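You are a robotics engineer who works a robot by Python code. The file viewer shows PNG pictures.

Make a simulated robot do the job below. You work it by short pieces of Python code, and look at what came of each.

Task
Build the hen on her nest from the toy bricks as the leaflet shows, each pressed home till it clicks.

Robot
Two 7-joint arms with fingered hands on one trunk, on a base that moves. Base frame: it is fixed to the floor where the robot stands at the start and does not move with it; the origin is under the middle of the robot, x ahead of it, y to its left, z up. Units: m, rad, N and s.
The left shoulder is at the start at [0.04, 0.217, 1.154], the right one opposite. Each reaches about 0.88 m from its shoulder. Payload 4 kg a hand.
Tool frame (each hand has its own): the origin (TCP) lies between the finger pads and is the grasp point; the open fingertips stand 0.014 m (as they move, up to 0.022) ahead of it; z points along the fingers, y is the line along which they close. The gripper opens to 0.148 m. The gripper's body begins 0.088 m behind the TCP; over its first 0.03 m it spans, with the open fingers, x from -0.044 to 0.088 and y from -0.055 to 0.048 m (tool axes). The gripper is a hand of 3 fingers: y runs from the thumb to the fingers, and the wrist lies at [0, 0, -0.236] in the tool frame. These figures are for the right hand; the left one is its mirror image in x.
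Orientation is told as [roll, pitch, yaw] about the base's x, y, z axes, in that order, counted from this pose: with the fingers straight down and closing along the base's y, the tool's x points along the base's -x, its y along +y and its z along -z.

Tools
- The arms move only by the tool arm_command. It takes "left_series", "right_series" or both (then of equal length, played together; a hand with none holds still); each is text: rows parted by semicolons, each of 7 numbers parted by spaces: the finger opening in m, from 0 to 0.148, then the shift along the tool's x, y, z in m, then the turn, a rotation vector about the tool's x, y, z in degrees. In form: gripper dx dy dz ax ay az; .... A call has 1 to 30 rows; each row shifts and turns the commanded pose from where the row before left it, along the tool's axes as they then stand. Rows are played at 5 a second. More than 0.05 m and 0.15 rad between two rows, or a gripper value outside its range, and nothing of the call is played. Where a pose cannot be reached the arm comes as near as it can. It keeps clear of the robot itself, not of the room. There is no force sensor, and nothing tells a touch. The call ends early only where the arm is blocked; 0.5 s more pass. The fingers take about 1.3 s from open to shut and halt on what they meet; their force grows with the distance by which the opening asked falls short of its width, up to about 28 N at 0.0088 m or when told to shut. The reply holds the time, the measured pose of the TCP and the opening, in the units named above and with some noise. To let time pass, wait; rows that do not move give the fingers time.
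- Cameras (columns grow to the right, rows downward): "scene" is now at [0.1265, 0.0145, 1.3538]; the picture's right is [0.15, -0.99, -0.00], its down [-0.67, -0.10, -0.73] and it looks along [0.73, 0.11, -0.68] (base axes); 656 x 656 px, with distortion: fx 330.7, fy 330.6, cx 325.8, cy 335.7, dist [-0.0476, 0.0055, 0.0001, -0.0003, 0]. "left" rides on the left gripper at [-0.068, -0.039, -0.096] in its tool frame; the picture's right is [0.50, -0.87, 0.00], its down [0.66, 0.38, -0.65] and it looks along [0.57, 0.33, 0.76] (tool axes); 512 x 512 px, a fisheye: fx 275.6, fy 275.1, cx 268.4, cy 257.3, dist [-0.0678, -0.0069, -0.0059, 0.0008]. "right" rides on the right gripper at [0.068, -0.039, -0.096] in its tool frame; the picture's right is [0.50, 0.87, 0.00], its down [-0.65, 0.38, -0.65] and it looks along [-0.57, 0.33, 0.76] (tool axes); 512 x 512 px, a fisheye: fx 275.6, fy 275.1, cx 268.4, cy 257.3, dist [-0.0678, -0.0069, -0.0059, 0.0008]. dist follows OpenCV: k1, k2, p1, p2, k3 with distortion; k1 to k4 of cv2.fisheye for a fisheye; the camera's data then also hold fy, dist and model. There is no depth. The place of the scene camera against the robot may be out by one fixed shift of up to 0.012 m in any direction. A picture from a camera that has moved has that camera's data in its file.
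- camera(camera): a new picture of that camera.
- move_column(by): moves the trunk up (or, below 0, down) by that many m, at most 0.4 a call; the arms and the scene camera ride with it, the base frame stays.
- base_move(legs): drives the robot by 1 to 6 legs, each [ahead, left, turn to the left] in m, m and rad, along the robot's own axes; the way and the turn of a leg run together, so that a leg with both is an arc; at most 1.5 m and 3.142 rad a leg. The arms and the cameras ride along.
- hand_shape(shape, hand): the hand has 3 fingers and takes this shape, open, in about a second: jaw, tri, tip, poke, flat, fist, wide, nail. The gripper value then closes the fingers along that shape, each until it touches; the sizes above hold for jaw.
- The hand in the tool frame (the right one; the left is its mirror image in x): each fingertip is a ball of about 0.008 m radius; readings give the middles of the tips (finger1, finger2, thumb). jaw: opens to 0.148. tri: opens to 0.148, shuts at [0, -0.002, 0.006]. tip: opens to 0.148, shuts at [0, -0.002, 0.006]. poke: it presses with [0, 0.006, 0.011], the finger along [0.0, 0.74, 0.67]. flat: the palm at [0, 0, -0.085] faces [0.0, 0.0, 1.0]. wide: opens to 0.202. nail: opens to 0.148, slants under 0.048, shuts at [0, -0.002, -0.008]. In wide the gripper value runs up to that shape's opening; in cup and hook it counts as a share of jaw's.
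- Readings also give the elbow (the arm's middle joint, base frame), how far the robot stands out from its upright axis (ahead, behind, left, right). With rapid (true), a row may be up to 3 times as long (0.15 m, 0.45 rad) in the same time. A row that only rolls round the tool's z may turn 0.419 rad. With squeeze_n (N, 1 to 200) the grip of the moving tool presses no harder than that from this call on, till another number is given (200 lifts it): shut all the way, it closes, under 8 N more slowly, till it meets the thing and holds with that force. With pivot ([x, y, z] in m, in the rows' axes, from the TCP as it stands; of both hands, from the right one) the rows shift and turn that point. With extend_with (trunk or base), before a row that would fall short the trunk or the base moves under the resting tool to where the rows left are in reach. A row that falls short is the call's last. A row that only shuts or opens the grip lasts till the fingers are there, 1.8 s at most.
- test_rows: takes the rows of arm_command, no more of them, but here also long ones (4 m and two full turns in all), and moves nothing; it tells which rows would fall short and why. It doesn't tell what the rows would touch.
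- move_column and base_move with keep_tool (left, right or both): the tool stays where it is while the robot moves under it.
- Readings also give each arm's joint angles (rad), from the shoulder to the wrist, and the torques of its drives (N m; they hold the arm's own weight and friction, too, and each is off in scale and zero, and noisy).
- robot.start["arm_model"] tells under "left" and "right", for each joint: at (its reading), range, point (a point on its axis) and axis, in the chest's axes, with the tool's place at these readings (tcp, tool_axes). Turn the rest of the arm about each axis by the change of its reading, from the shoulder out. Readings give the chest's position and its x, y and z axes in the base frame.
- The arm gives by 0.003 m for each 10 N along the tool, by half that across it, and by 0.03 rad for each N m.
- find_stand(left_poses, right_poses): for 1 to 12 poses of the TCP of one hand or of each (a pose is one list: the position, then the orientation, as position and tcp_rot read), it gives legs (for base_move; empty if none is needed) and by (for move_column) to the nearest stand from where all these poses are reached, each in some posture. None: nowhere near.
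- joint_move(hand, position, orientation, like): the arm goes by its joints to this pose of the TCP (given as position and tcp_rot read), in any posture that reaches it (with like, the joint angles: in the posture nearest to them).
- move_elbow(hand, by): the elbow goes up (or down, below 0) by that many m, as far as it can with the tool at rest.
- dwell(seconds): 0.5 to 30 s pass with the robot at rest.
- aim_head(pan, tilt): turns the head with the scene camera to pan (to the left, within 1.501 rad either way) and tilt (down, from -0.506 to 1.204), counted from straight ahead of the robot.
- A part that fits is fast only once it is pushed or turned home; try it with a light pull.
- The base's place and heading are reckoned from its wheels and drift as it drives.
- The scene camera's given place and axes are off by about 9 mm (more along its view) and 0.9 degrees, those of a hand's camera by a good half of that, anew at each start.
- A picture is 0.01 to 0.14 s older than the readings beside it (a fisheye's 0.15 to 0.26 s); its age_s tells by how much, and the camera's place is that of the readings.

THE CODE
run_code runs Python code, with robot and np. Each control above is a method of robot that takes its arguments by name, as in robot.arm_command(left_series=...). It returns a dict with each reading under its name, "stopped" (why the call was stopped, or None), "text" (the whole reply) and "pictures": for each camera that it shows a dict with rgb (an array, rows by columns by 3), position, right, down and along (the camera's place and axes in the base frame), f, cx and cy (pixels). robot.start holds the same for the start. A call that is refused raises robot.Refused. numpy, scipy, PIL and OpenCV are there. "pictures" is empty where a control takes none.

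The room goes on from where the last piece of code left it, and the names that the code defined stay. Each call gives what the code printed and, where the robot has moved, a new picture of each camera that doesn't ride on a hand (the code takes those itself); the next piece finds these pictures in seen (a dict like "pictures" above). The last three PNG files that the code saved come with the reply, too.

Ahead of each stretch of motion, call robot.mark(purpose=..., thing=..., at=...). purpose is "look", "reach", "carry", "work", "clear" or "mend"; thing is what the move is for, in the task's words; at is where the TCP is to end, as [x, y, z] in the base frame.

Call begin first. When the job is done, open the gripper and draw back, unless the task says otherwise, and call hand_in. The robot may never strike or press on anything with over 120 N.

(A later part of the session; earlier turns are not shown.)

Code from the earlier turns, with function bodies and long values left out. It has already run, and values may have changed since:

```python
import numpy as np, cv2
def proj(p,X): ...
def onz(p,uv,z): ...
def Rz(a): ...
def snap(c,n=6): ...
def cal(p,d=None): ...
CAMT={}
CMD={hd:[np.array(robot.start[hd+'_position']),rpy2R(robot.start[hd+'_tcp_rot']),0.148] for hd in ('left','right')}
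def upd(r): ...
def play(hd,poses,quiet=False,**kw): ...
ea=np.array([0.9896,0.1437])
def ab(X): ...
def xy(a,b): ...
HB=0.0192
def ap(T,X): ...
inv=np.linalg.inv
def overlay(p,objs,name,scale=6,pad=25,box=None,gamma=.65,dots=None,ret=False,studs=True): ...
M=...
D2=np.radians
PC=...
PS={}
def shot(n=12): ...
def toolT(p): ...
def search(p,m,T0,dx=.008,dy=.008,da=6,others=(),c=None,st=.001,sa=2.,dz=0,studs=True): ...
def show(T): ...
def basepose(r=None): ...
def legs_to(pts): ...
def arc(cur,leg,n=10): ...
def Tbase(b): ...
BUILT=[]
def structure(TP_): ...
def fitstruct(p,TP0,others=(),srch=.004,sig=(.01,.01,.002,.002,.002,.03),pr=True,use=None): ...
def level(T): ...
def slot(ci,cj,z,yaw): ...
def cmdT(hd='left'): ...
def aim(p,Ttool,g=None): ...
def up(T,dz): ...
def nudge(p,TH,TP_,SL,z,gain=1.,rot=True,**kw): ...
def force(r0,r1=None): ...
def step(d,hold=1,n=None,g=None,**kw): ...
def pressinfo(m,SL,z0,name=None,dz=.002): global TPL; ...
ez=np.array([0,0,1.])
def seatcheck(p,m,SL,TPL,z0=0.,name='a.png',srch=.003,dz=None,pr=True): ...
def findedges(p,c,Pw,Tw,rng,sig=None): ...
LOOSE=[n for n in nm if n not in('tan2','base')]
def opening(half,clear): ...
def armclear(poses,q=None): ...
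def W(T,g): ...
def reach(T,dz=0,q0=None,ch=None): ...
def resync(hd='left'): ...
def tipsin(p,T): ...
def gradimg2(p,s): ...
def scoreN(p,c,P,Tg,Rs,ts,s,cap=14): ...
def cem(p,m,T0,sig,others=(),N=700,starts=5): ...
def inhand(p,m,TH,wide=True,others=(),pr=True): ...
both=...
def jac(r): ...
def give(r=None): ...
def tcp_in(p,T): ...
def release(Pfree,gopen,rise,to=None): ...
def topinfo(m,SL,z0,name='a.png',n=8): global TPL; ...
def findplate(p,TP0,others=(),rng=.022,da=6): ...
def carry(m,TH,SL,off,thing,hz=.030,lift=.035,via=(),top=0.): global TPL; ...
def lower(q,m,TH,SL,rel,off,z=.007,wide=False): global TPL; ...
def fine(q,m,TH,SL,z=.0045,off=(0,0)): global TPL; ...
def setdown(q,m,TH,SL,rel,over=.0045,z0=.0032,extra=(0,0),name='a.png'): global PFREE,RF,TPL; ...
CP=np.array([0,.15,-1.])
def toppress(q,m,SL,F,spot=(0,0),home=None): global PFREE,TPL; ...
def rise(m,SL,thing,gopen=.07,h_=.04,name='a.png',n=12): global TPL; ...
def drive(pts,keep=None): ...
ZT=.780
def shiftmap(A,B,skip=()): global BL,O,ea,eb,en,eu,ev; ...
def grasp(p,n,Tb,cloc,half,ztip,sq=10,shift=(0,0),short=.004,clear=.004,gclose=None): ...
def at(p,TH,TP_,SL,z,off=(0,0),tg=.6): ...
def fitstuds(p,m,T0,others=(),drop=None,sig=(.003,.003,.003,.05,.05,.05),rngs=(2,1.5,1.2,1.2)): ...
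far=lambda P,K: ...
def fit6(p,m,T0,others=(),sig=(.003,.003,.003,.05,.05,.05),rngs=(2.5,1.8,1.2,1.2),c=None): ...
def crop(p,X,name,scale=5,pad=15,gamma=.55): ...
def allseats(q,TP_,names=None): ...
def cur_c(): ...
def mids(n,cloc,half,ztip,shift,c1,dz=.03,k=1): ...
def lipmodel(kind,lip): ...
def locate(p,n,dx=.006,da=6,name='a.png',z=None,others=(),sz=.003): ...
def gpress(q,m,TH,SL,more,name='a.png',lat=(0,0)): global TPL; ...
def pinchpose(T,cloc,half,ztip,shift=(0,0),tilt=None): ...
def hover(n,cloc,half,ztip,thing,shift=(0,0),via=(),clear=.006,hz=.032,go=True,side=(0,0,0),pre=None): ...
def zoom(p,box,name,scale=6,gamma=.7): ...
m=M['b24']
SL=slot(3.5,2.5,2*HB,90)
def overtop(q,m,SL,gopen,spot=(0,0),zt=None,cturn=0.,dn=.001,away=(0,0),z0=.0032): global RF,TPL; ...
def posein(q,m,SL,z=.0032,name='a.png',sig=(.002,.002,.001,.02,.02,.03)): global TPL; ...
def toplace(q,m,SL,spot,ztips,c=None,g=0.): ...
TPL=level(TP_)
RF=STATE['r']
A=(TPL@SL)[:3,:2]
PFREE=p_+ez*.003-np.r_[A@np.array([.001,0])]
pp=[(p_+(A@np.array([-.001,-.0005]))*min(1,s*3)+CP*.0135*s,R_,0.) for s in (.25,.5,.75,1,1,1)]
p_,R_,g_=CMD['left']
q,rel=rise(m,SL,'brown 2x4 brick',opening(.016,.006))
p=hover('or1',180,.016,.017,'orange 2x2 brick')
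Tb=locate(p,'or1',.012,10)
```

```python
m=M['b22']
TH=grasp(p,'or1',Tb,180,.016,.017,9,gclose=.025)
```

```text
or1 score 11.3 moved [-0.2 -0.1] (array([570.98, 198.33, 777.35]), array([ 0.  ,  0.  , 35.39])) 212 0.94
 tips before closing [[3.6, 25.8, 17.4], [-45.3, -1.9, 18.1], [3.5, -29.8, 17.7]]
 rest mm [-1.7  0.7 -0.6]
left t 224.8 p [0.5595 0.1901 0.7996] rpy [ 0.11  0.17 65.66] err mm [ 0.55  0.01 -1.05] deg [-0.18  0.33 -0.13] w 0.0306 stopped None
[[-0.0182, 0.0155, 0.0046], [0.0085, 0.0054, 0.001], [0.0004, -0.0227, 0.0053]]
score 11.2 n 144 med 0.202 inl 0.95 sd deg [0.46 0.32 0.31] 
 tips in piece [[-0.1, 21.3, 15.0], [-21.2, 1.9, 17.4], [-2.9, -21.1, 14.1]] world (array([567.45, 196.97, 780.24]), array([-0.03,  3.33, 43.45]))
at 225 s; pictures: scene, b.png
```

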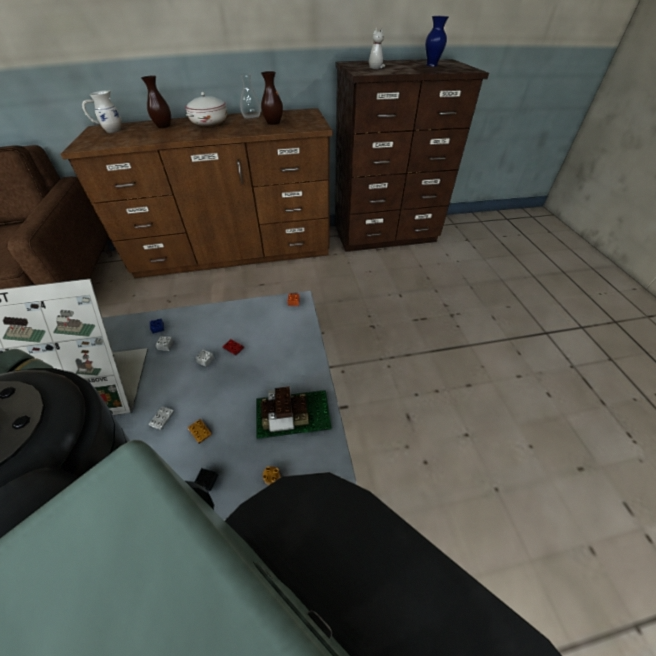

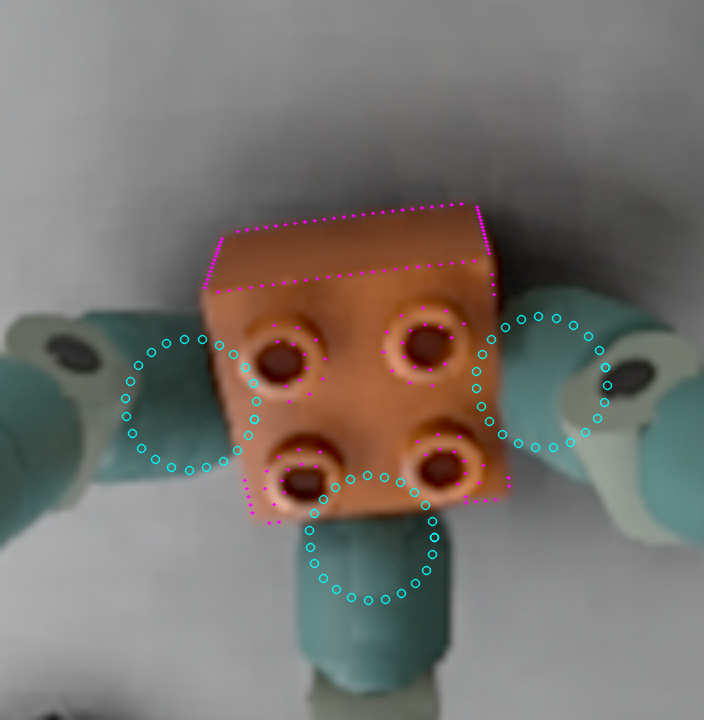

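```python
SL=slot(5.5,2.5,2*HB,180)
q,TH,rel=carry(m,TH,SL,(-.005,0),'orange 2x2 brick',hz=.028,lift=.05,top=.008)
```

```text
17 every row is in reach leaflet 0.036 (np.float64(0.131), array([ 1.63,  1.1 , -2.19,  2.18, -2.26,  1.29,  2.17]), np.float64(0.0))
left t 228.4 p [ 0.6241 -0.246   0.8729] rpy [  0.23   0.11 124.33] err mm [ 0.3  -1.27 -1.17] deg [-0.22  0.12 -0.36] w 0.0309 stopped None
[1.504, 1.147, -2.028, 2.201, -2.311, 1.384, 2.108] [[-0.0217, 0.0119, 0.0065], [0.0085, 0.0054, 0.001], [0.0004, -0.0227, 0.0053]]
score 10.9 n 142 med 0.193 inl 0.86 sd deg [0.51 0.36 0.35] 
 tips in piece [[-1.2, 20.3, 14.3], [-23.7, -1.0, 19.3], [-2.2, -20.7, 14.6]] world (array([ 622.68, -232.45,  852.48]), array([-1.03,  0.44, 93.08]))
plate (array([ 621.37, -214.35,  784.89]), array([  0.05,   0.02, -85.18])) n 1105 med 0.135 inl 0.89
piece in its slot: mm, deg (array([-2.12,  0.16, 29.2 ]), array([-0.98,  0.46, -1.74]))
at 228 s; pictures: scene, a.png
```

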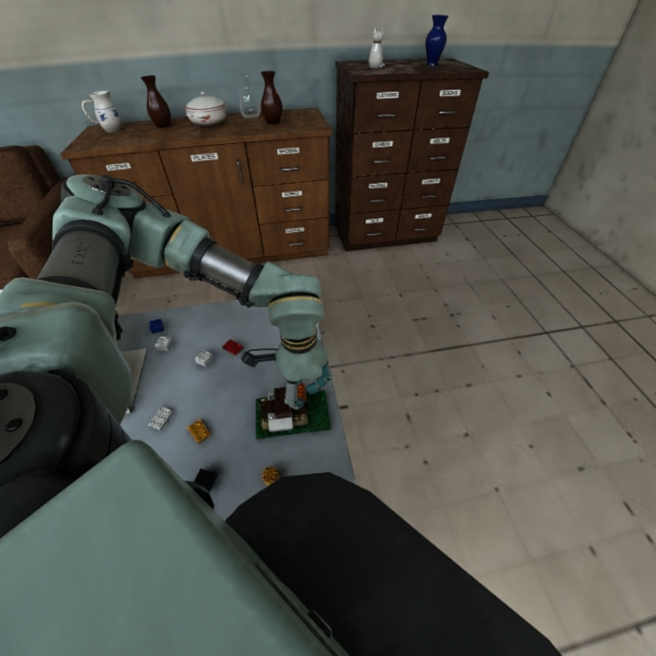

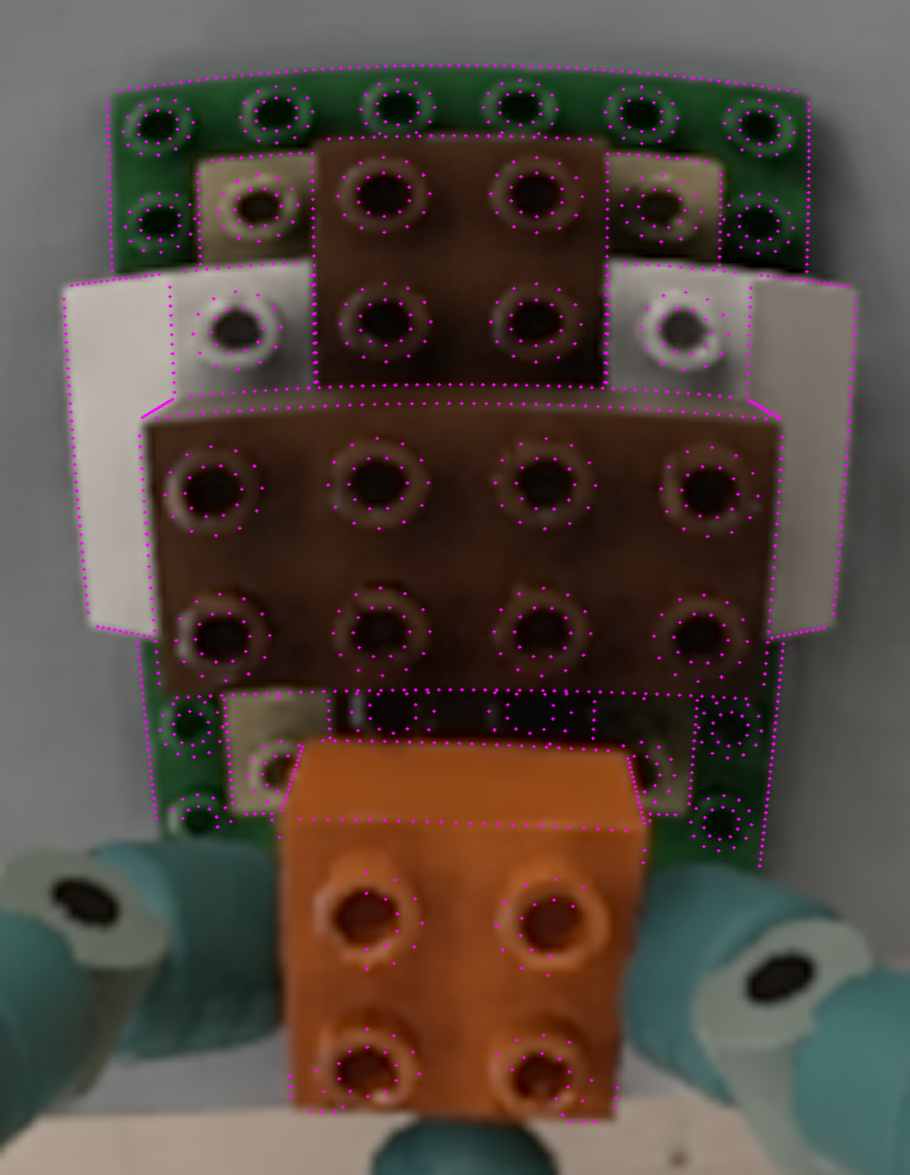

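```python
q,TH,rel=lower(q,m,TH,SL,rel,(-.0022,0))
```

```text
left t 229.7 p [ 0.6259 -0.2457  0.8513] rpy [  0.52  -0.69 126.28] err mm [ 1.24 -0.91 -0.51] deg [ 0.04  0.18 -0.15] w 0.031 stopped None
score 10.7 n 107 med 0.107 inl 0.93 sd deg [0.98 0.59 0.53] 
 tips in piece [[-2.0, 20.6, 13.9], [-23.6, -0.3, 18.2], [-2.7, -20.7, 14.2]] world (array([ 624.06, -231.55,  831.27]), array([ 0.5 ,  0.76, 96.62]))
plate (array([ 622.98, -212.89,  784.55]), array([  0.04,   0.05, -85.22])) n 994 med 0.155 inl 0.88
piece in its slot: mm, deg (array([-2.64,  0.44,  8.34]), array([0.55, 0.81, 1.84]))
at 230 s; pictures: scene, a.png
```

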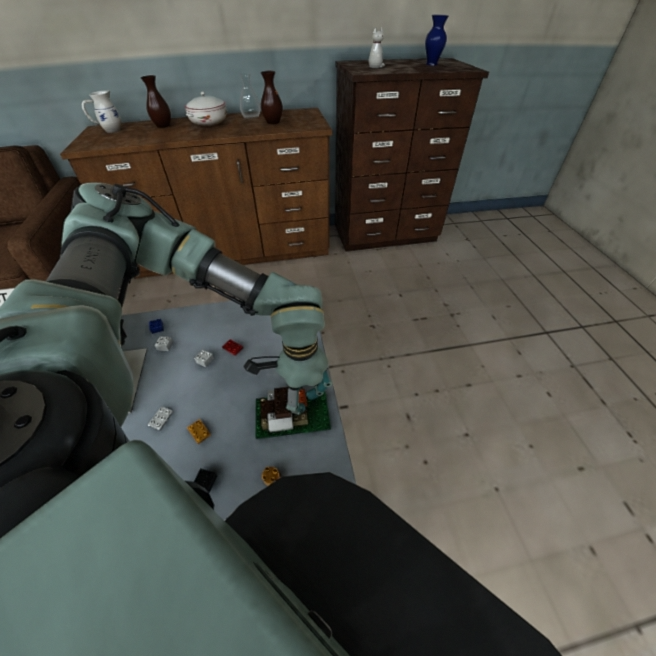

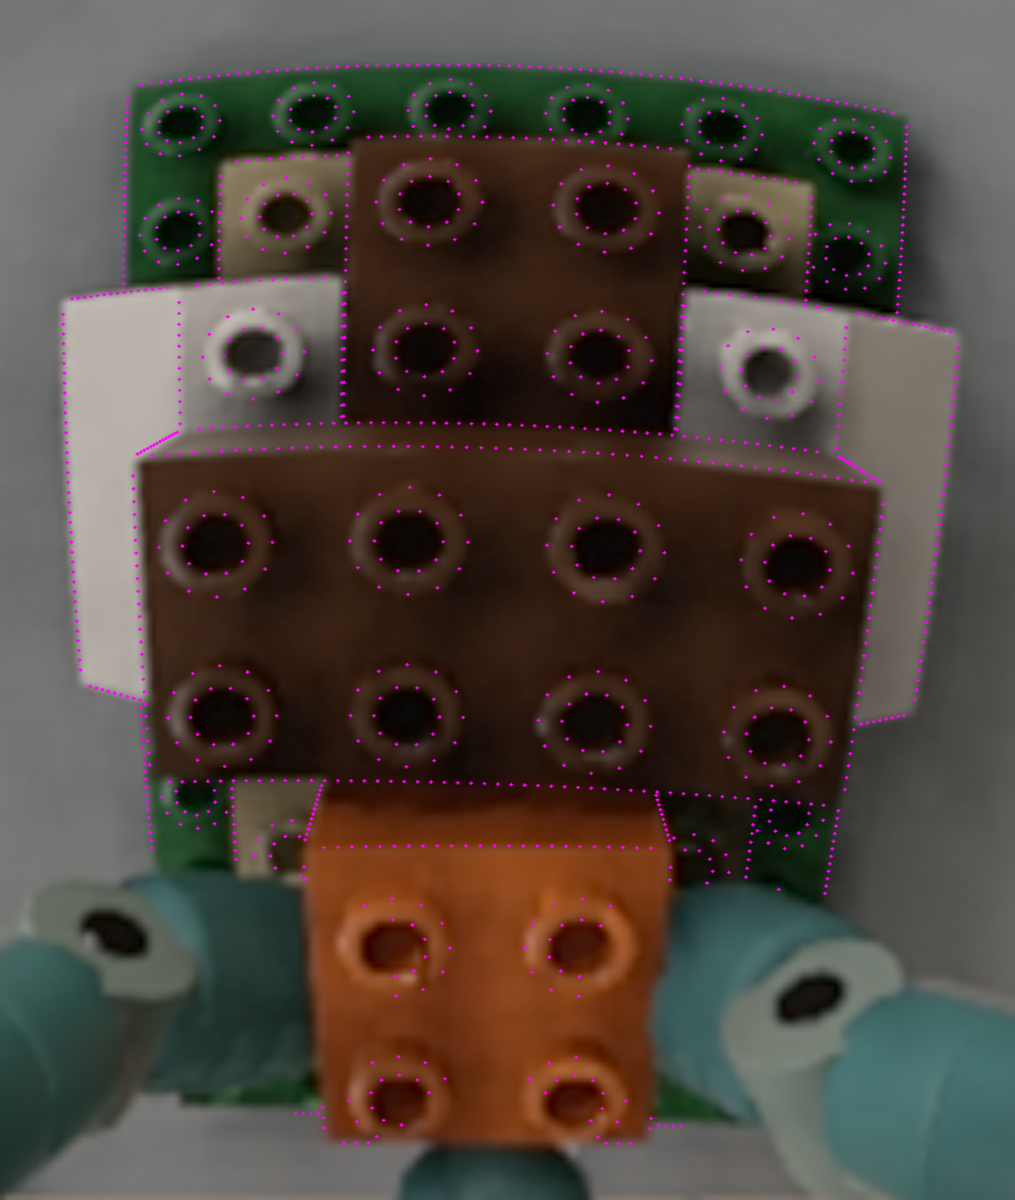

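```python
def piecemask(p,m,T):
    c=cal(p);V=np.vstack([m['V'],np.c_[m['studs'],np.full(len(m['studs']),m['H']+.004)]]);U=proj(c,ap(T,V)).astype(np.float32)
    S=np.zeros(p['rgb'].shape[:2],np.uint8);cv2.fillConvexPoly(S,cv2.convexHull(np.round(U).astype(np.int32)),1);S=cv2.dilate(S,np.ones((5,5),np.uint8))
    a=cv2.GaussianBlur(p['rgb'],(0,0),.8)+2;teal=((a[...,1]>a[...,0]*1.22)&(a[...,2]>a[...,0]*1.15)&(a[...,2]>a[...,1]*.72)&(a[...,1]>14)).astype(np.uint8)
    teal=cv2.dilate(cv2.morphologyEx(teal,cv2.MORPH_OPEN,np.ones((3,3),np.uint8)),np.ones((5,5),np.uint8))
    base=p.setdefault('mask0',p['mask']);return (((base>0)|((S>0)&(teal==0)))).astype(base.dtype)
def inhand(p,m,TH,wide=True,others=(),pr=True):
    Tt=toolT(p);T=Tt@TH
    s,T=cem(p,m,T,[.005,.005,.003,.08,.08,.1] if wide else [.001,.001,.001,.02,.02,.03],others,starts=5 if wide else 1,N=700 if wide else 300)
    T,x,info=fit6(p,m,T,others,rngs=(2.5,1.8,1.2))
    p['mask']=piecemask(p,m,T);T,x,info=fit6(p,m,T,others,rngs=(1.8,1.2,1.2));TH=inv(Tt)@T
    if pr:print('score %.1f'%s,'n',info['n'],'med',info['med'],'inl',info['inl'],'sd deg',np.degrees(info['sd'][3:]).round(2),'\n tips in piece',tipsin(p,T),'world',show(T))
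    return TH
print(q['mask'].dtype,q['mask'].max())
TH,TPL,rel=both(q,m,TH,SL,TPL,name='b.png')
q,TH,rel=fine(q,m,TH,SL,z=.005,off=(-.0003,0))
```

```text
uint8 1
score 10.4 n 181 med 0.14 inl 0.91 sd deg [0.61 0.4  0.3 ] 
 tips in piece [[-2.0, 20.6, 13.8], [-23.7, -0.4, 17.8], [-2.7, -20.7, 13.8]] world (array([ 624.14, -231.58,  831.51]), array([ 0.14,  1.11, 96.61]))
plate (array([ 622.98, -212.9 ,  784.53]), array([  0.04,   0.05, -85.22])) n 998 med 0.155 inl 0.88
piece in its slot: mm, deg (array([-2.68,  0.36,  8.59]), array([0.18, 1.16, 1.83]))
left t 230.6 p [ 0.6252 -0.2438  0.8468] rpy [  0.29  -1.2  124.27] err mm [ 0.77 -1.16 -1.28] deg [-0.07  0.32 -0.32] w 0.031 stopped None
score 11.6 n 166 med 0.18 inl 0.92 sd deg [0.67 0.6  0.27] 
 tips in piece [[-1.5, 20.5, 13.7], [-23.4, -0.4, 17.2], [-2.3, -20.8, 13.9]] world (array([ 622.66, -230.5 ,  827.89]), array([ 0.56,  2.25, 94.7 ]))
plate (array([ 621.5 , -213.44,  786.11]), array([  0.03,   0.1 , -85.61])) n 1011 med 0.158 inl 0.86
piece in its slot: mm, deg (array([-1.02,  0.12,  3.42]), array([0.59, 2.35, 0.31]))
at 231 s; pictures: scene, b.png, a.png
```

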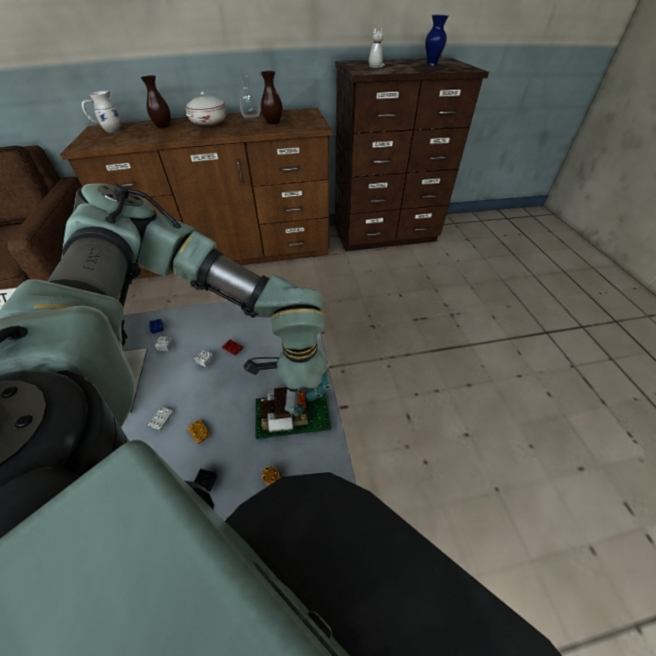

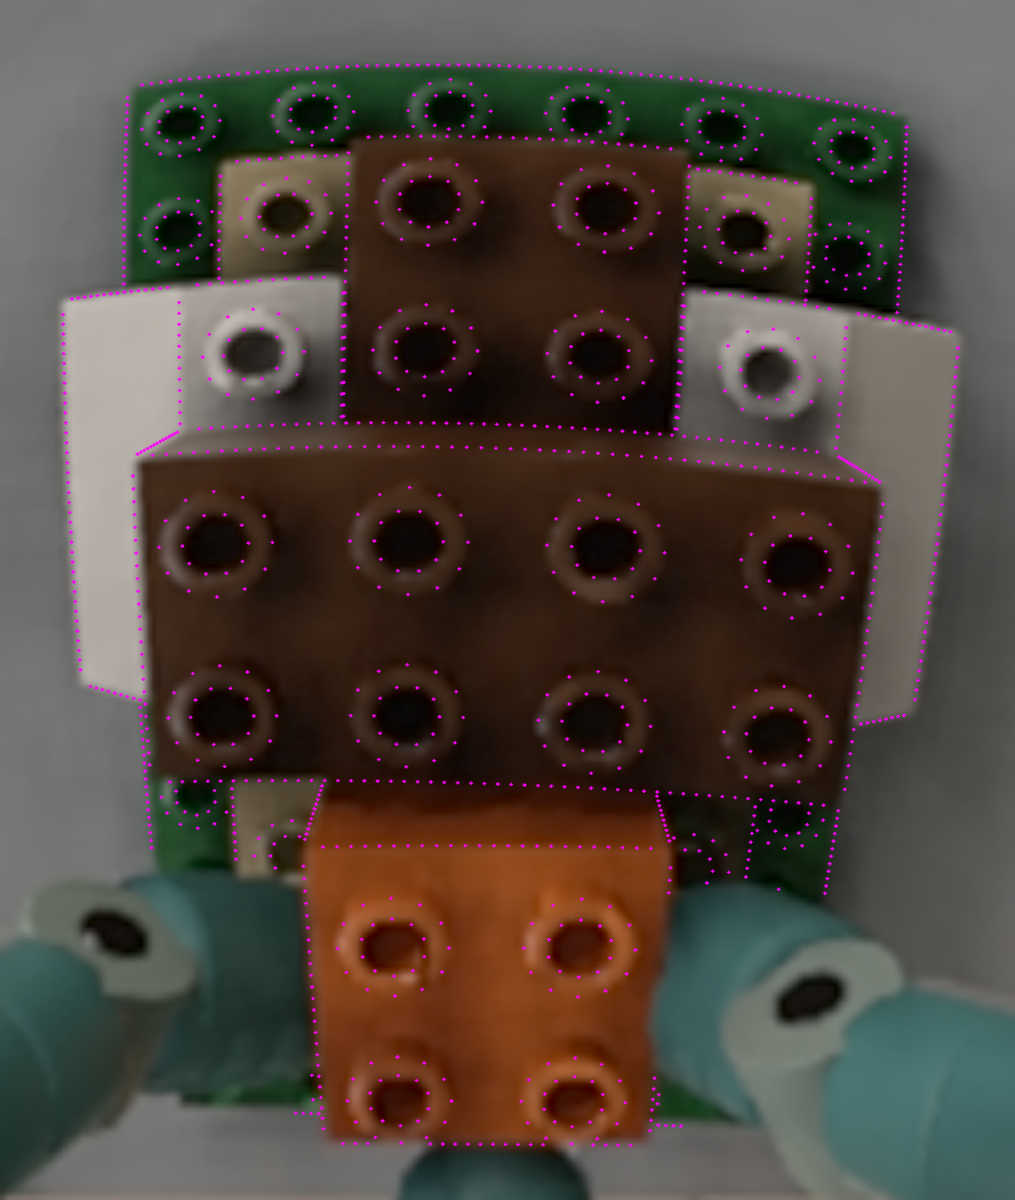

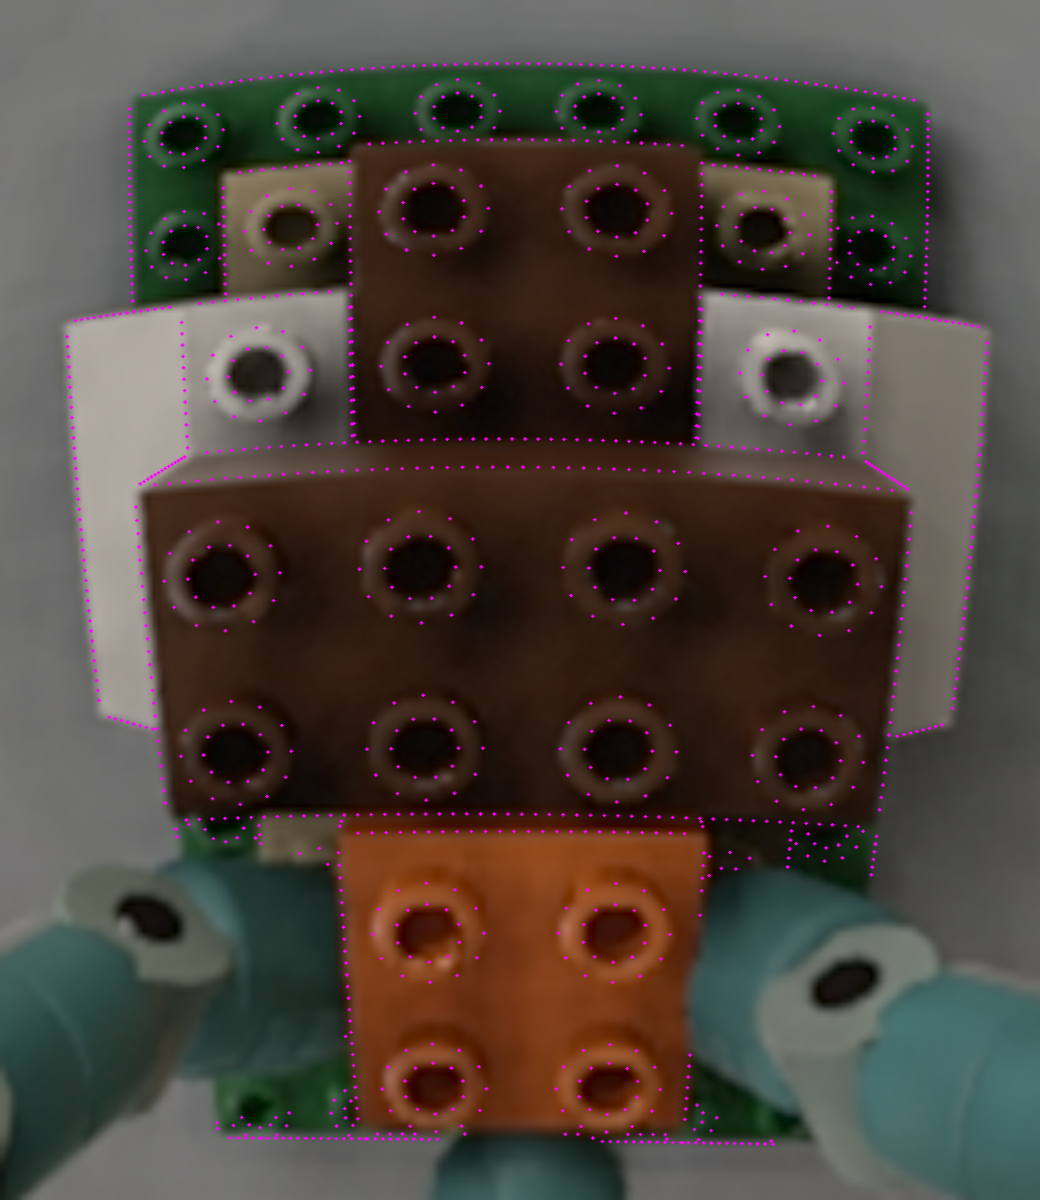

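```python
robot.mark(purpose='work',thing='orange 2x2 brick',at=list(map(float,(TPL@SL@inv(TH))[:3,3])))
q,TH,rel=setdown(q,m,TH,SL,rel,over=.003)
```

```text
left t 231.3 p [ 0.6246 -0.2419  0.845 ] rpy [  0.29  -1.09 124.16] err mm [ 0.13 -0.74  0.13] deg [-0.17  0.25 -0.44] w 0.0314 stopped None
F [-0.2 -0.7  5.8] [[-0.021, 0.0133, 0.0047], [0.0085, 0.0054, 0.001], [0.0008, -0.0227, 0.0057]]
score 11.9 n 159 med 0.122 inl 0.97 sd deg [0.69 0.5  0.28] 
 tips in piece [[-1.5, 21.0, 14.6], [-23.4, -0.4, 17.1], [-2.7, -21.0, 13.1]] world (array([ 622.76, -230.73,  825.96]), array([ 0.25,  1.72, 94.68]))
plate (array([ 621.52, -214.28,  784.24]), array([  0.05,   0.06, -85.36])) n 998 med 0.18 inl 0.84
piece in its slot: mm, deg (array([-0.45,  0.05,  3.34]), array([0.3 , 1.78, 0.03]))
at 231 s; pictures: scene, a.png
```

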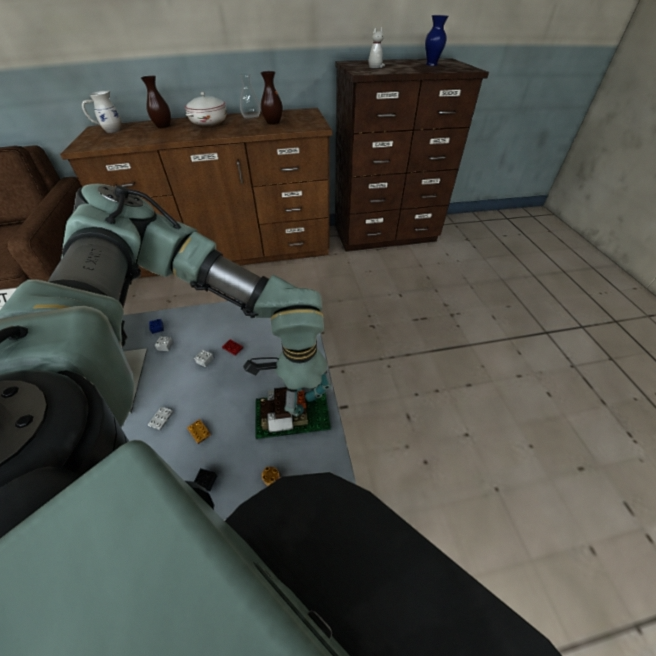

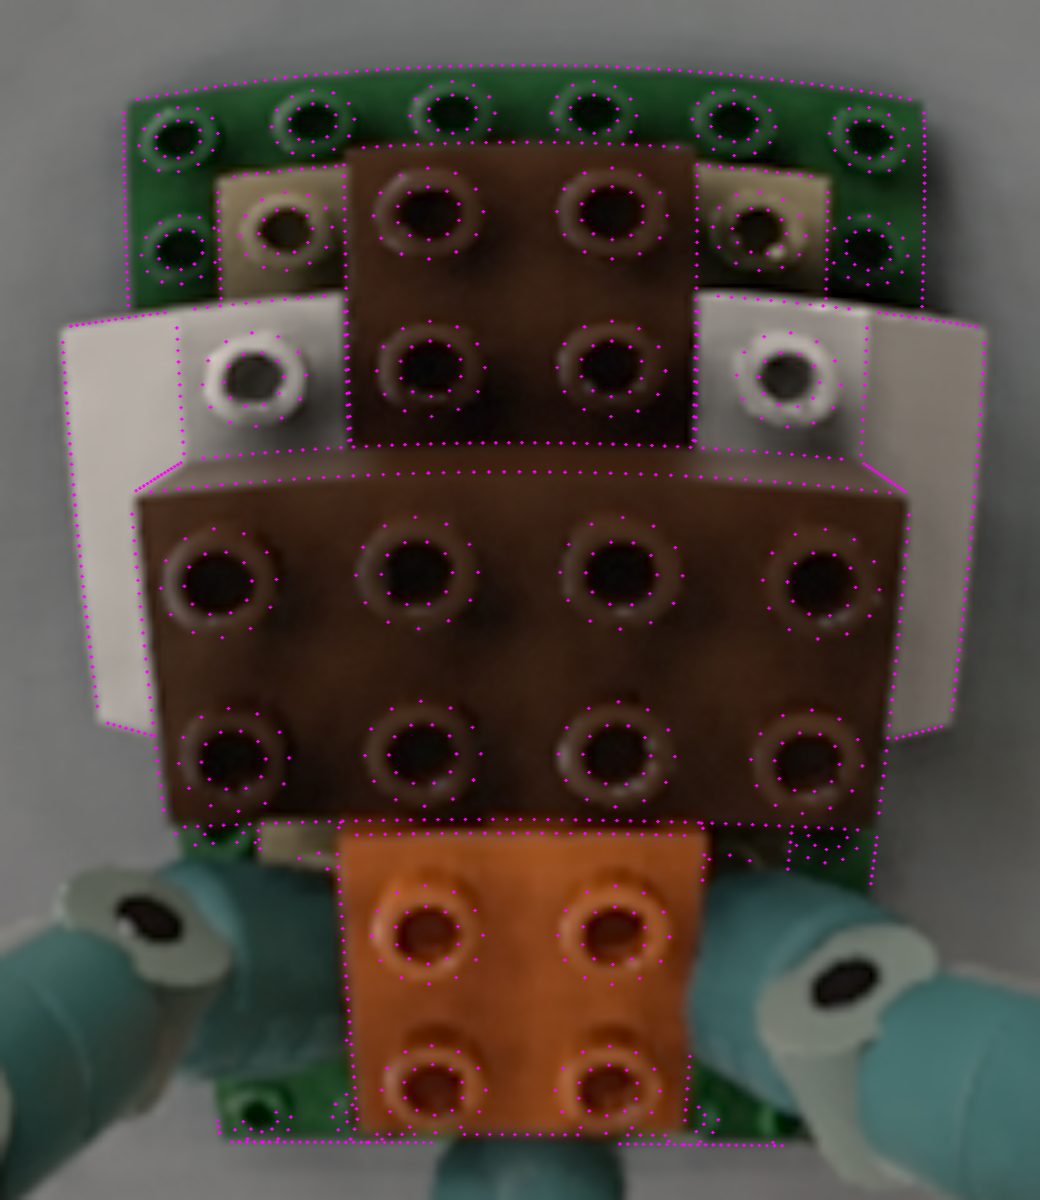

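```python
q,TH,rel=gpress(q,m,TH,SL,.0075)
```

```text
left t 232.2 p [ 0.6245 -0.2423  0.8413] rpy [  0.23  -1.09 124.22] err mm [ 0.03 -2.27  3.93] deg [-0.14  0.2  -0.38] w 0.0319 stopped None
F [ 1.7 -2.2 11.5] [[-0.0214, 0.0133, 0.0053], [0.0085, 0.0054, 0.001], [0.0004, -0.0224, 0.0049]]
score 12.7 n 155 med 0.09 inl 0.95 sd deg [0.65 0.59 0.27] 
 tips in piece [[-0.4, 20.9, 12.5], [-22.7, -0.7, 16.0], [-2.0, -20.9, 12.2]] world (array([ 623.33, -230.47,  824.67]), array([-0.38,  0.47, 94.93]))
plate (array([ 622.11, -214.06,  786.63]), array([  0.08,   0.09, -85.27])) n 1035 med 0.188 inl 0.84
piece in its slot: mm, deg (array([-0.4 ,  0.08, -0.33]), array([-0.31,  0.56,  0.19]))
at 232 s; pictures: scene, a.png
```

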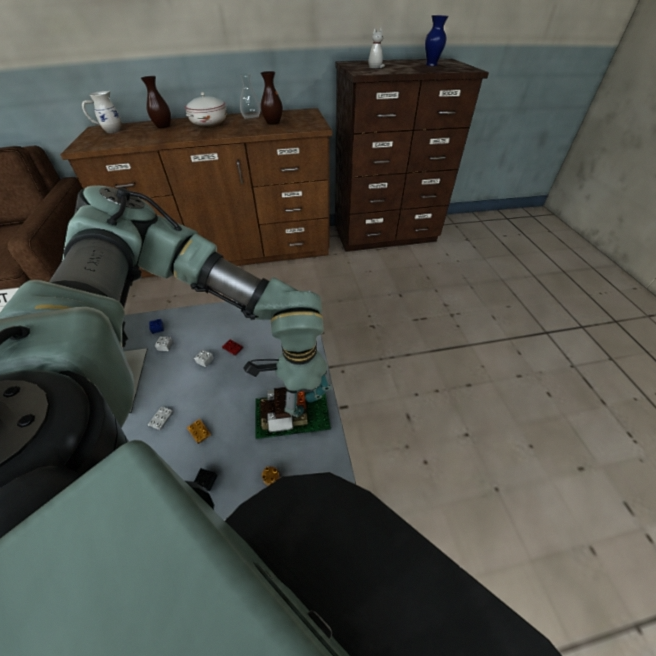

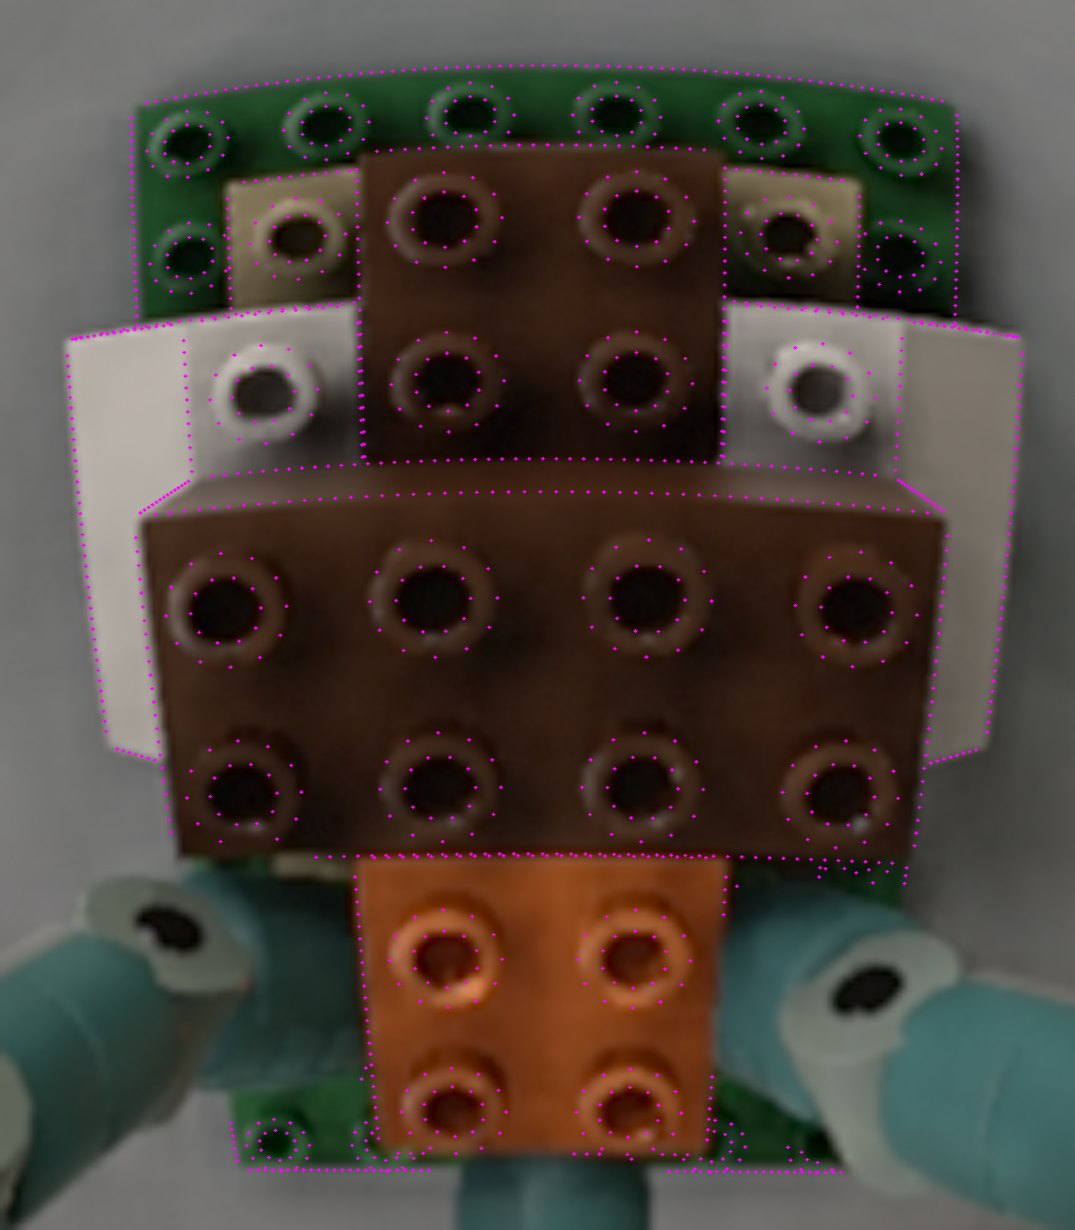

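```python
def toppress(q,m,SL,F,spot=(0,0),home=None,z0=.0032,pic=True):
    global TPL,PFREE
    tips=np.array(tipsin(q,TPL@SL))/1000;ctr=tips.mean(0);home=m['H']+.0041+.0095 if home is None else home
    p,R,g=CMD['left'];d0=(TPL@SL)[:3,:2]@(np.array(spot)-ctr[:2]);PFREE=p+d0-ez*(ctr[2]-home-z0);over=F*.00039+z0
    n=int(np.ceil(over/.005));pp=[(p+d0-ez*.001,R,g)]*(2 if np.linalg.norm(d0)>.0015 else 0)+[(PFREE,R,g)]+[(PFREE+CP*over*(i+1)/n,R,g) for i in range(n)];pp+=[pp[-1]]*2
    r=play('left',pp)
    if r['stopped']: resync('left');PFREE=CMD['left'][0]+ez*.002
    q=shot(8);TPL=level(fitstruct(q,TPL,[(m,TPL@SL)],.004));print('F',force(RF).round(1),'tips in slot',tipsin(q,TPL@SL))
    overlay(q,structure(TPL)+[(m,TPL@SL)],'a.png',4,12);return q
q=overtop(q,m,SL,opening(.016,.001),(.001,0),dn=.004,away=(-.001,0),z0=0.,zt=m['H']+.0041+.0093+.006+.005)
q=toppress(q,m,SL,26,(.001,0),z0=0.)
q,rel=rise(m,SL,'orange 2x2 brick',opening(.016,.006))
```

```text
left t 236.0 p [ 0.6222 -0.2278  0.8702] rpy [  0.29  -0.23 124.62] err mm [-0.08 -0.03 -1.08] deg [ 0.03  0.37 -0.11] w 0.0001 stopped None
plate (array([ 620.67, -211.58,  786.32]), array([  0.06,   0.05, -85.16])) n 1050 med 0.166 inl 0.88
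tips in slot [[3.1, 3.9, 39.6], [-5.9, -1.2, 38.4], [1.9, -6.6, 39.5]]
left t 237.7 p [ 0.6207 -0.2249  0.8629] rpy [  0.     0.   125.02] err mm [-0.17  0.16  8.12] deg [0.   0.   0.29] w 0.0001 stopped None
plate (array([ 620.89, -213.4 ,  786.82]), array([  0.03,   0.08, -85.07])) n 1035 med 0.169 inl 0.8
F [ 3.   4.6 25.3] tips in slot [[5.3, 5.6, 31.8], [-4.5, 0.7, 31.4], [5.1, -4.5, 32.8]]
left t 239.6 p [ 0.6211 -0.2275  0.9042] rpy [  0.34  -0.29 124.79] err mm [ 0.23 -0.92 -0.72] deg [0.04 0.45 0.06] w 0.0526 stopped None
plate (array([ 619.95, -211.91,  785.21]), array([  0.04,   0.09, -85.07])) n 1289 med 0.148 inl 0.89
score 12.0 n 179 inl 0.98 in slot: mm, deg (array([ 0.08,  0.01, -0.73]), array([-0.23, -0.93,  0.15])) bottom z -1.1..-0.4
at 240 s; pictures: scene, a.png
```

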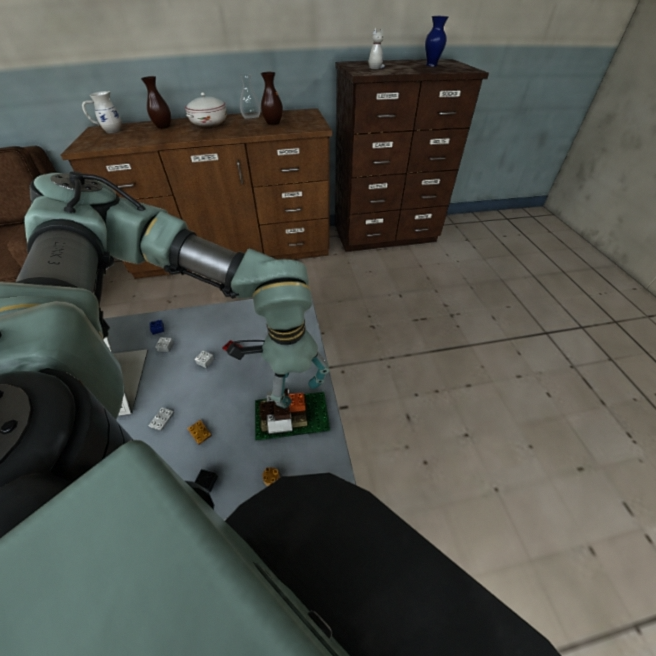

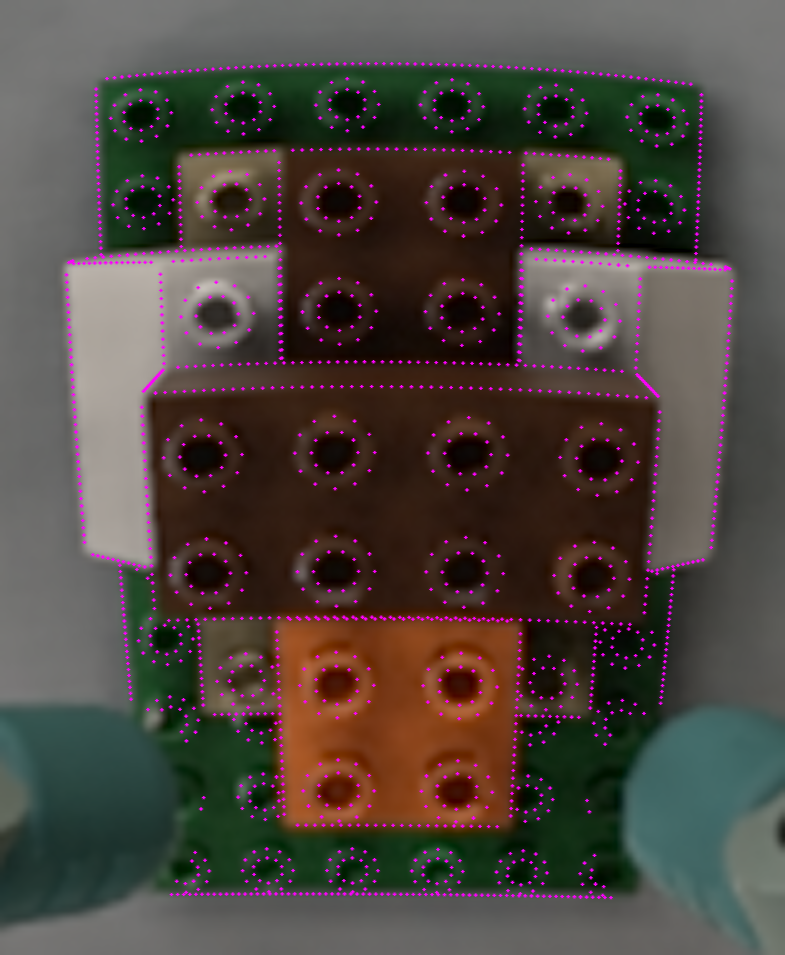

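```python
BUILT.append(('or1',m,SL))
s=seen['scene'];s=dict(s);s['cam']='scene';c=cal(s)
for u in ((100,262),(60,285),(0,292),(135,275),(330,255),(345,250),(440,242),(546,205),(655,290)): print(u,ab(onz(c,np.array([u],float),0.)[:,:2]).round(2))
AH=np.arctan2(ea[1],ea[0]);print(np.degrees(AH),ab(basepose()[:2]),np.degrees(basepose()[2]-AH))
def wp(a,b,hd): return np.r_[xy(a,b),AH+D2(hd)]
def checkdrive(pts):
    cur=basepose();L=legs_to(pts);hl={h_:Rz(-cur[2])[:2,:2]@(CMD[h_][0][:2]-cur[:2]) for h_ in CMD}
    for leg,t in zip(L,pts):
        o=np.array(arc(cur,leg,12));AB=ab(o[:,:2]);d=np.hypot(np.maximum(0,np.maximum(-AB[:,0],AB[:,0]-.6)),np.maximum(0,np.maximum(-AB[:,1],AB[:,1]-1.)))
        print('leg',np.round(leg,2),'len %.2f'%np.hypot(*leg[:2]),'table edge min %.3f'%d.min(),'a',AB[:,0].min().round(2),AB[:,0].max().round(2),'b',AB[:,1].min().round(2),AB[:,1].max().round(2))
        for h_ in hl: print('  ',h_,[tuple(ab(x[:2]+Rz(x[2])[:2,:2]@hl[h_])[0].round(2).tolist()) for x in o[::3]])
        cur=np.array(t)
pts=[wp(-.20,-.33,0),wp(.75,-.38,85),wp(.99,.05,130)]
checkdrive(pts)
```

```text
(100, 262) [[2.12 1.41]]
(60, 285) [[1.89 1.63]]
(0, 292) [[1.91 2.04]]
(135, 275) [[1.9  1.11]]
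(330, 255) [[ 1.86 -0.3 ]]
(345, 250) [[ 1.9  -0.43]]
(440, 242) [[ 1.88 -1.18]]
(546, 205) [[ 2.29 -2.42]]
(655, 290) [[ 1.08 -2.45]]
7.24404129492131 [[-0.2806  0.1472]] -51.189904181455454
leg [ 0.29 -0.41  0.89] len 0.50 table edge min 0.281 a -0.3 -0.2 b -0.33 0.15
   left [(0.19, 0.09), (0.17, 0.07), (0.15, 0.05), (0.14, 0.03), (0.14, 0.0)]
   right [(-0.17, -0.29), (-0.1, -0.38), (-0.01, -0.45), (0.1, -0.5), (0.21, -0.52)]
leg [ 0.73 -0.75  1.48] len 1.04 table edge min 0.386 a -0.2 0.75 b -0.54 -0.33
   left [(0.14, 0.0), (0.21, -0.05), (0.29, -0.07), (0.37, -0.05), (0.45, -0.01)]
   right [(0.21, -0.52), (0.46, -0.51), (0.7, -0.4), (0.87, -0.22), (0.98, 0.01)]
leg [ 0.35 -0.37  0.79] len 0.51 table edge min 0.365 a 0.75 0.99 b -0.38 0.05
   left [(0.45, -0.01), (0.47, 0.01), (0.49, 0.03), (0.51, 0.06), (0.52, 0.1)]
   right [(0.98, 0.01), (0.99, 0.13), (0.97, 0.26), (0.93, 0.38), (0.87, 0.49)]
at 240 s; pictures: none, as the robot has not moved
```

```python
robot.mark(purpose='reach',thing='brown 2x2 brick',at=[float(v) for v in np.r_[xy(.52,.68),.80]])
upd(robot.aim_head(pan=0.,tilt=.8))
r=drive(pts)
```

```text
base [ 1.4317 -0.1943  2.404 ] ab [[0.9992 0.0211]] 137.7 None [1.541, 1.229, -1.981, 2.274, -2.297, 1.478, 2.047]
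left t 252.4 p [ 0.959  -0.2154  0.9047] rpy [  0.29  -0.34 -53.34] err mm [0. 0. 0.] deg [0. 0. 0.] w 0.0527 stopped None
at 252 s; pictures: scene
```

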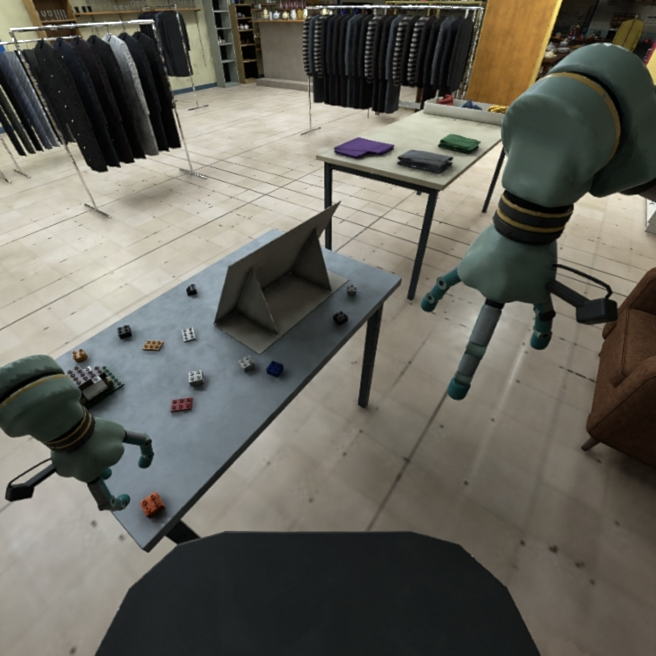

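```python
s=snap('scene',16);c=cal(s)
zoom(s,(200,240,400,400),'b.png',6,.7)
obs={'or2':(152,504),'redp':(181.5,405),'w22a':(195.5,377),'w22b':(246.5,364),'blue':(274.5,368),'yelp':(153,345),'wp':(188.5,334),'blk':(124,331),'blks':(191.5,290),'yr':(79.5,355)}
hz={'redp':.005,'yelp':.005,'wp':.005}
A_=[];B_=[]
for n,u in obs.items():
    X=onz(c,np.array([u],float),ZT+hz.get(n,.012))[0];A_.append(PS[n][:2]);B_.append(X[:2]);print(n,((X[:2]-PS[n][:2])*1000).round(0))
Tm=shiftmap(A_,B_);TPL=Tm@TPL;AH=np.arctan2(ea[1],ea[0])
for n,b in zip(obs,B_): print(n,((b-PS[n][:2])*1000).round(0),end=' ')
print()
for u in ((340,318),(351,290)): X=onz(c,np.array([u],float),ZT+.012);print(u,X.round(3),ab(X[:,:2]).round(3))
for u in ((147,552),(401,278),(277,229)): print('corner',ab(onz(c,np.array([u],float),ZT)[:,:2]).round(3))
for u in ((586,449),(410,299),(330,252),(484,212)): print('floor',ab(onz(c,np.array([u],float),0.)[:,:2]).round(2))
print('base',ab(basepose()[:2]),np.degrees(basepose()[2]-AH))
```

```text
or2 [-4.  3.]
redp [-9. -9.]
w22a [-21. -14.]
w22b [-24. -10.]
blue [-30.  -4.]
yelp [-15. -24.]
wp [-23. -23.]
blk [-13. -33.]
blks [-22. -37.]
yr [ -5. -30.]
map turned 3.74
or2 [-1.  1.] redp [3. 1.] w22a [-4. -2.] w22b [ 1. -1.] blue [-3.  1.] yelp [0. 1.] wp [-1.  0.] blk [-1. -1.] blks [ 6. -2.] yr [-1.  2.] 
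(340, 318) [[0.852 0.413 0.792]] [[0.545 0.697]]
(351, 290) [[0.781 0.531 0.792]] [[0.498 0.826]]
corner [[0.61  0.006]]
corner [[0.591 0.996]]
corner [[0.016 0.998]]
floor [[1.52 1.36]]
floor [[0.35 1.85]]
floor [[-0.44  2.  ]]
floor [[0.34 3.5 ]]
base [[ 0.9985 -0.0097]] 126.75178335085823
at 252 s; pictures: b.png
```

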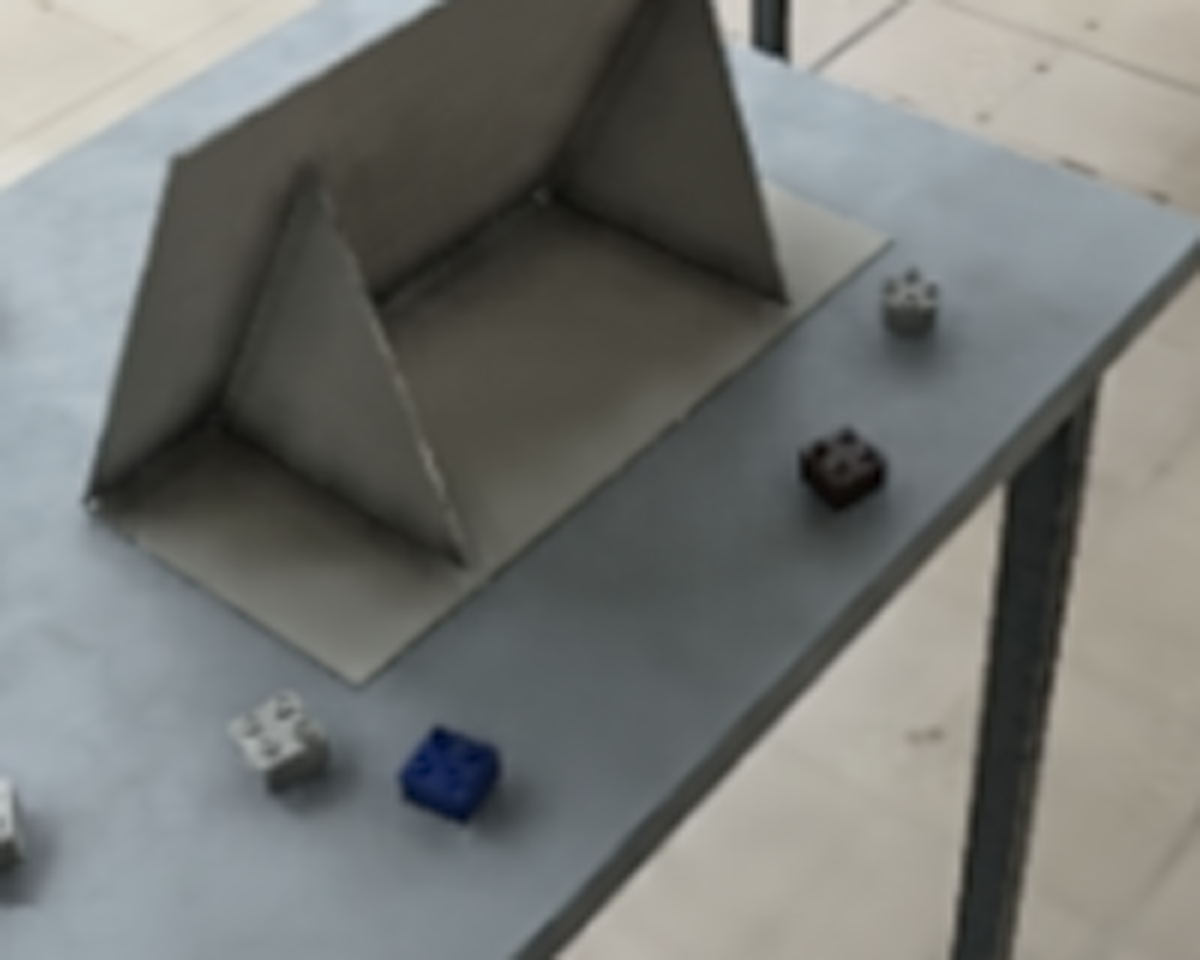

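```python
PC['br22']=('b22',0,0,0.);PC['wr']=('r22',0,0,0.)
PS['br22']=np.r_[xy(.545,.697),0.];PS['wr']=np.r_[xy(.498,.826),0.];LOOSE+=['br22','wr'] if isinstance(LOOSE,list) else []
print(CAMT,type(LOOSE),LOOSE)
```

```text
{'left': (array([-0.0679, -0.0396, -0.0958]), array([[ 0.4998,  0.6556,  0.5661],
       [-0.8662,  0.3779,  0.327 ],
       [ 0.0005, -0.6538,  0.7567]])), 'right': (array([ 0.068 , -0.0386, -0.0969]), array([[ 0.5011, -0.6533, -0.5675],
       [ 0.8654,  0.3795,  0.3272],
       [ 0.0016, -0.6551,  0.7556]]))} <class 'list'> ['or2', 'blk', 'blks', 'redp', 'yelp', 'w22a', 'w22b', 'reds', 'yr', 'blue', 'wp', 'br22', 'wr']
at 252 s; pictures: none, as the robot has not moved
```

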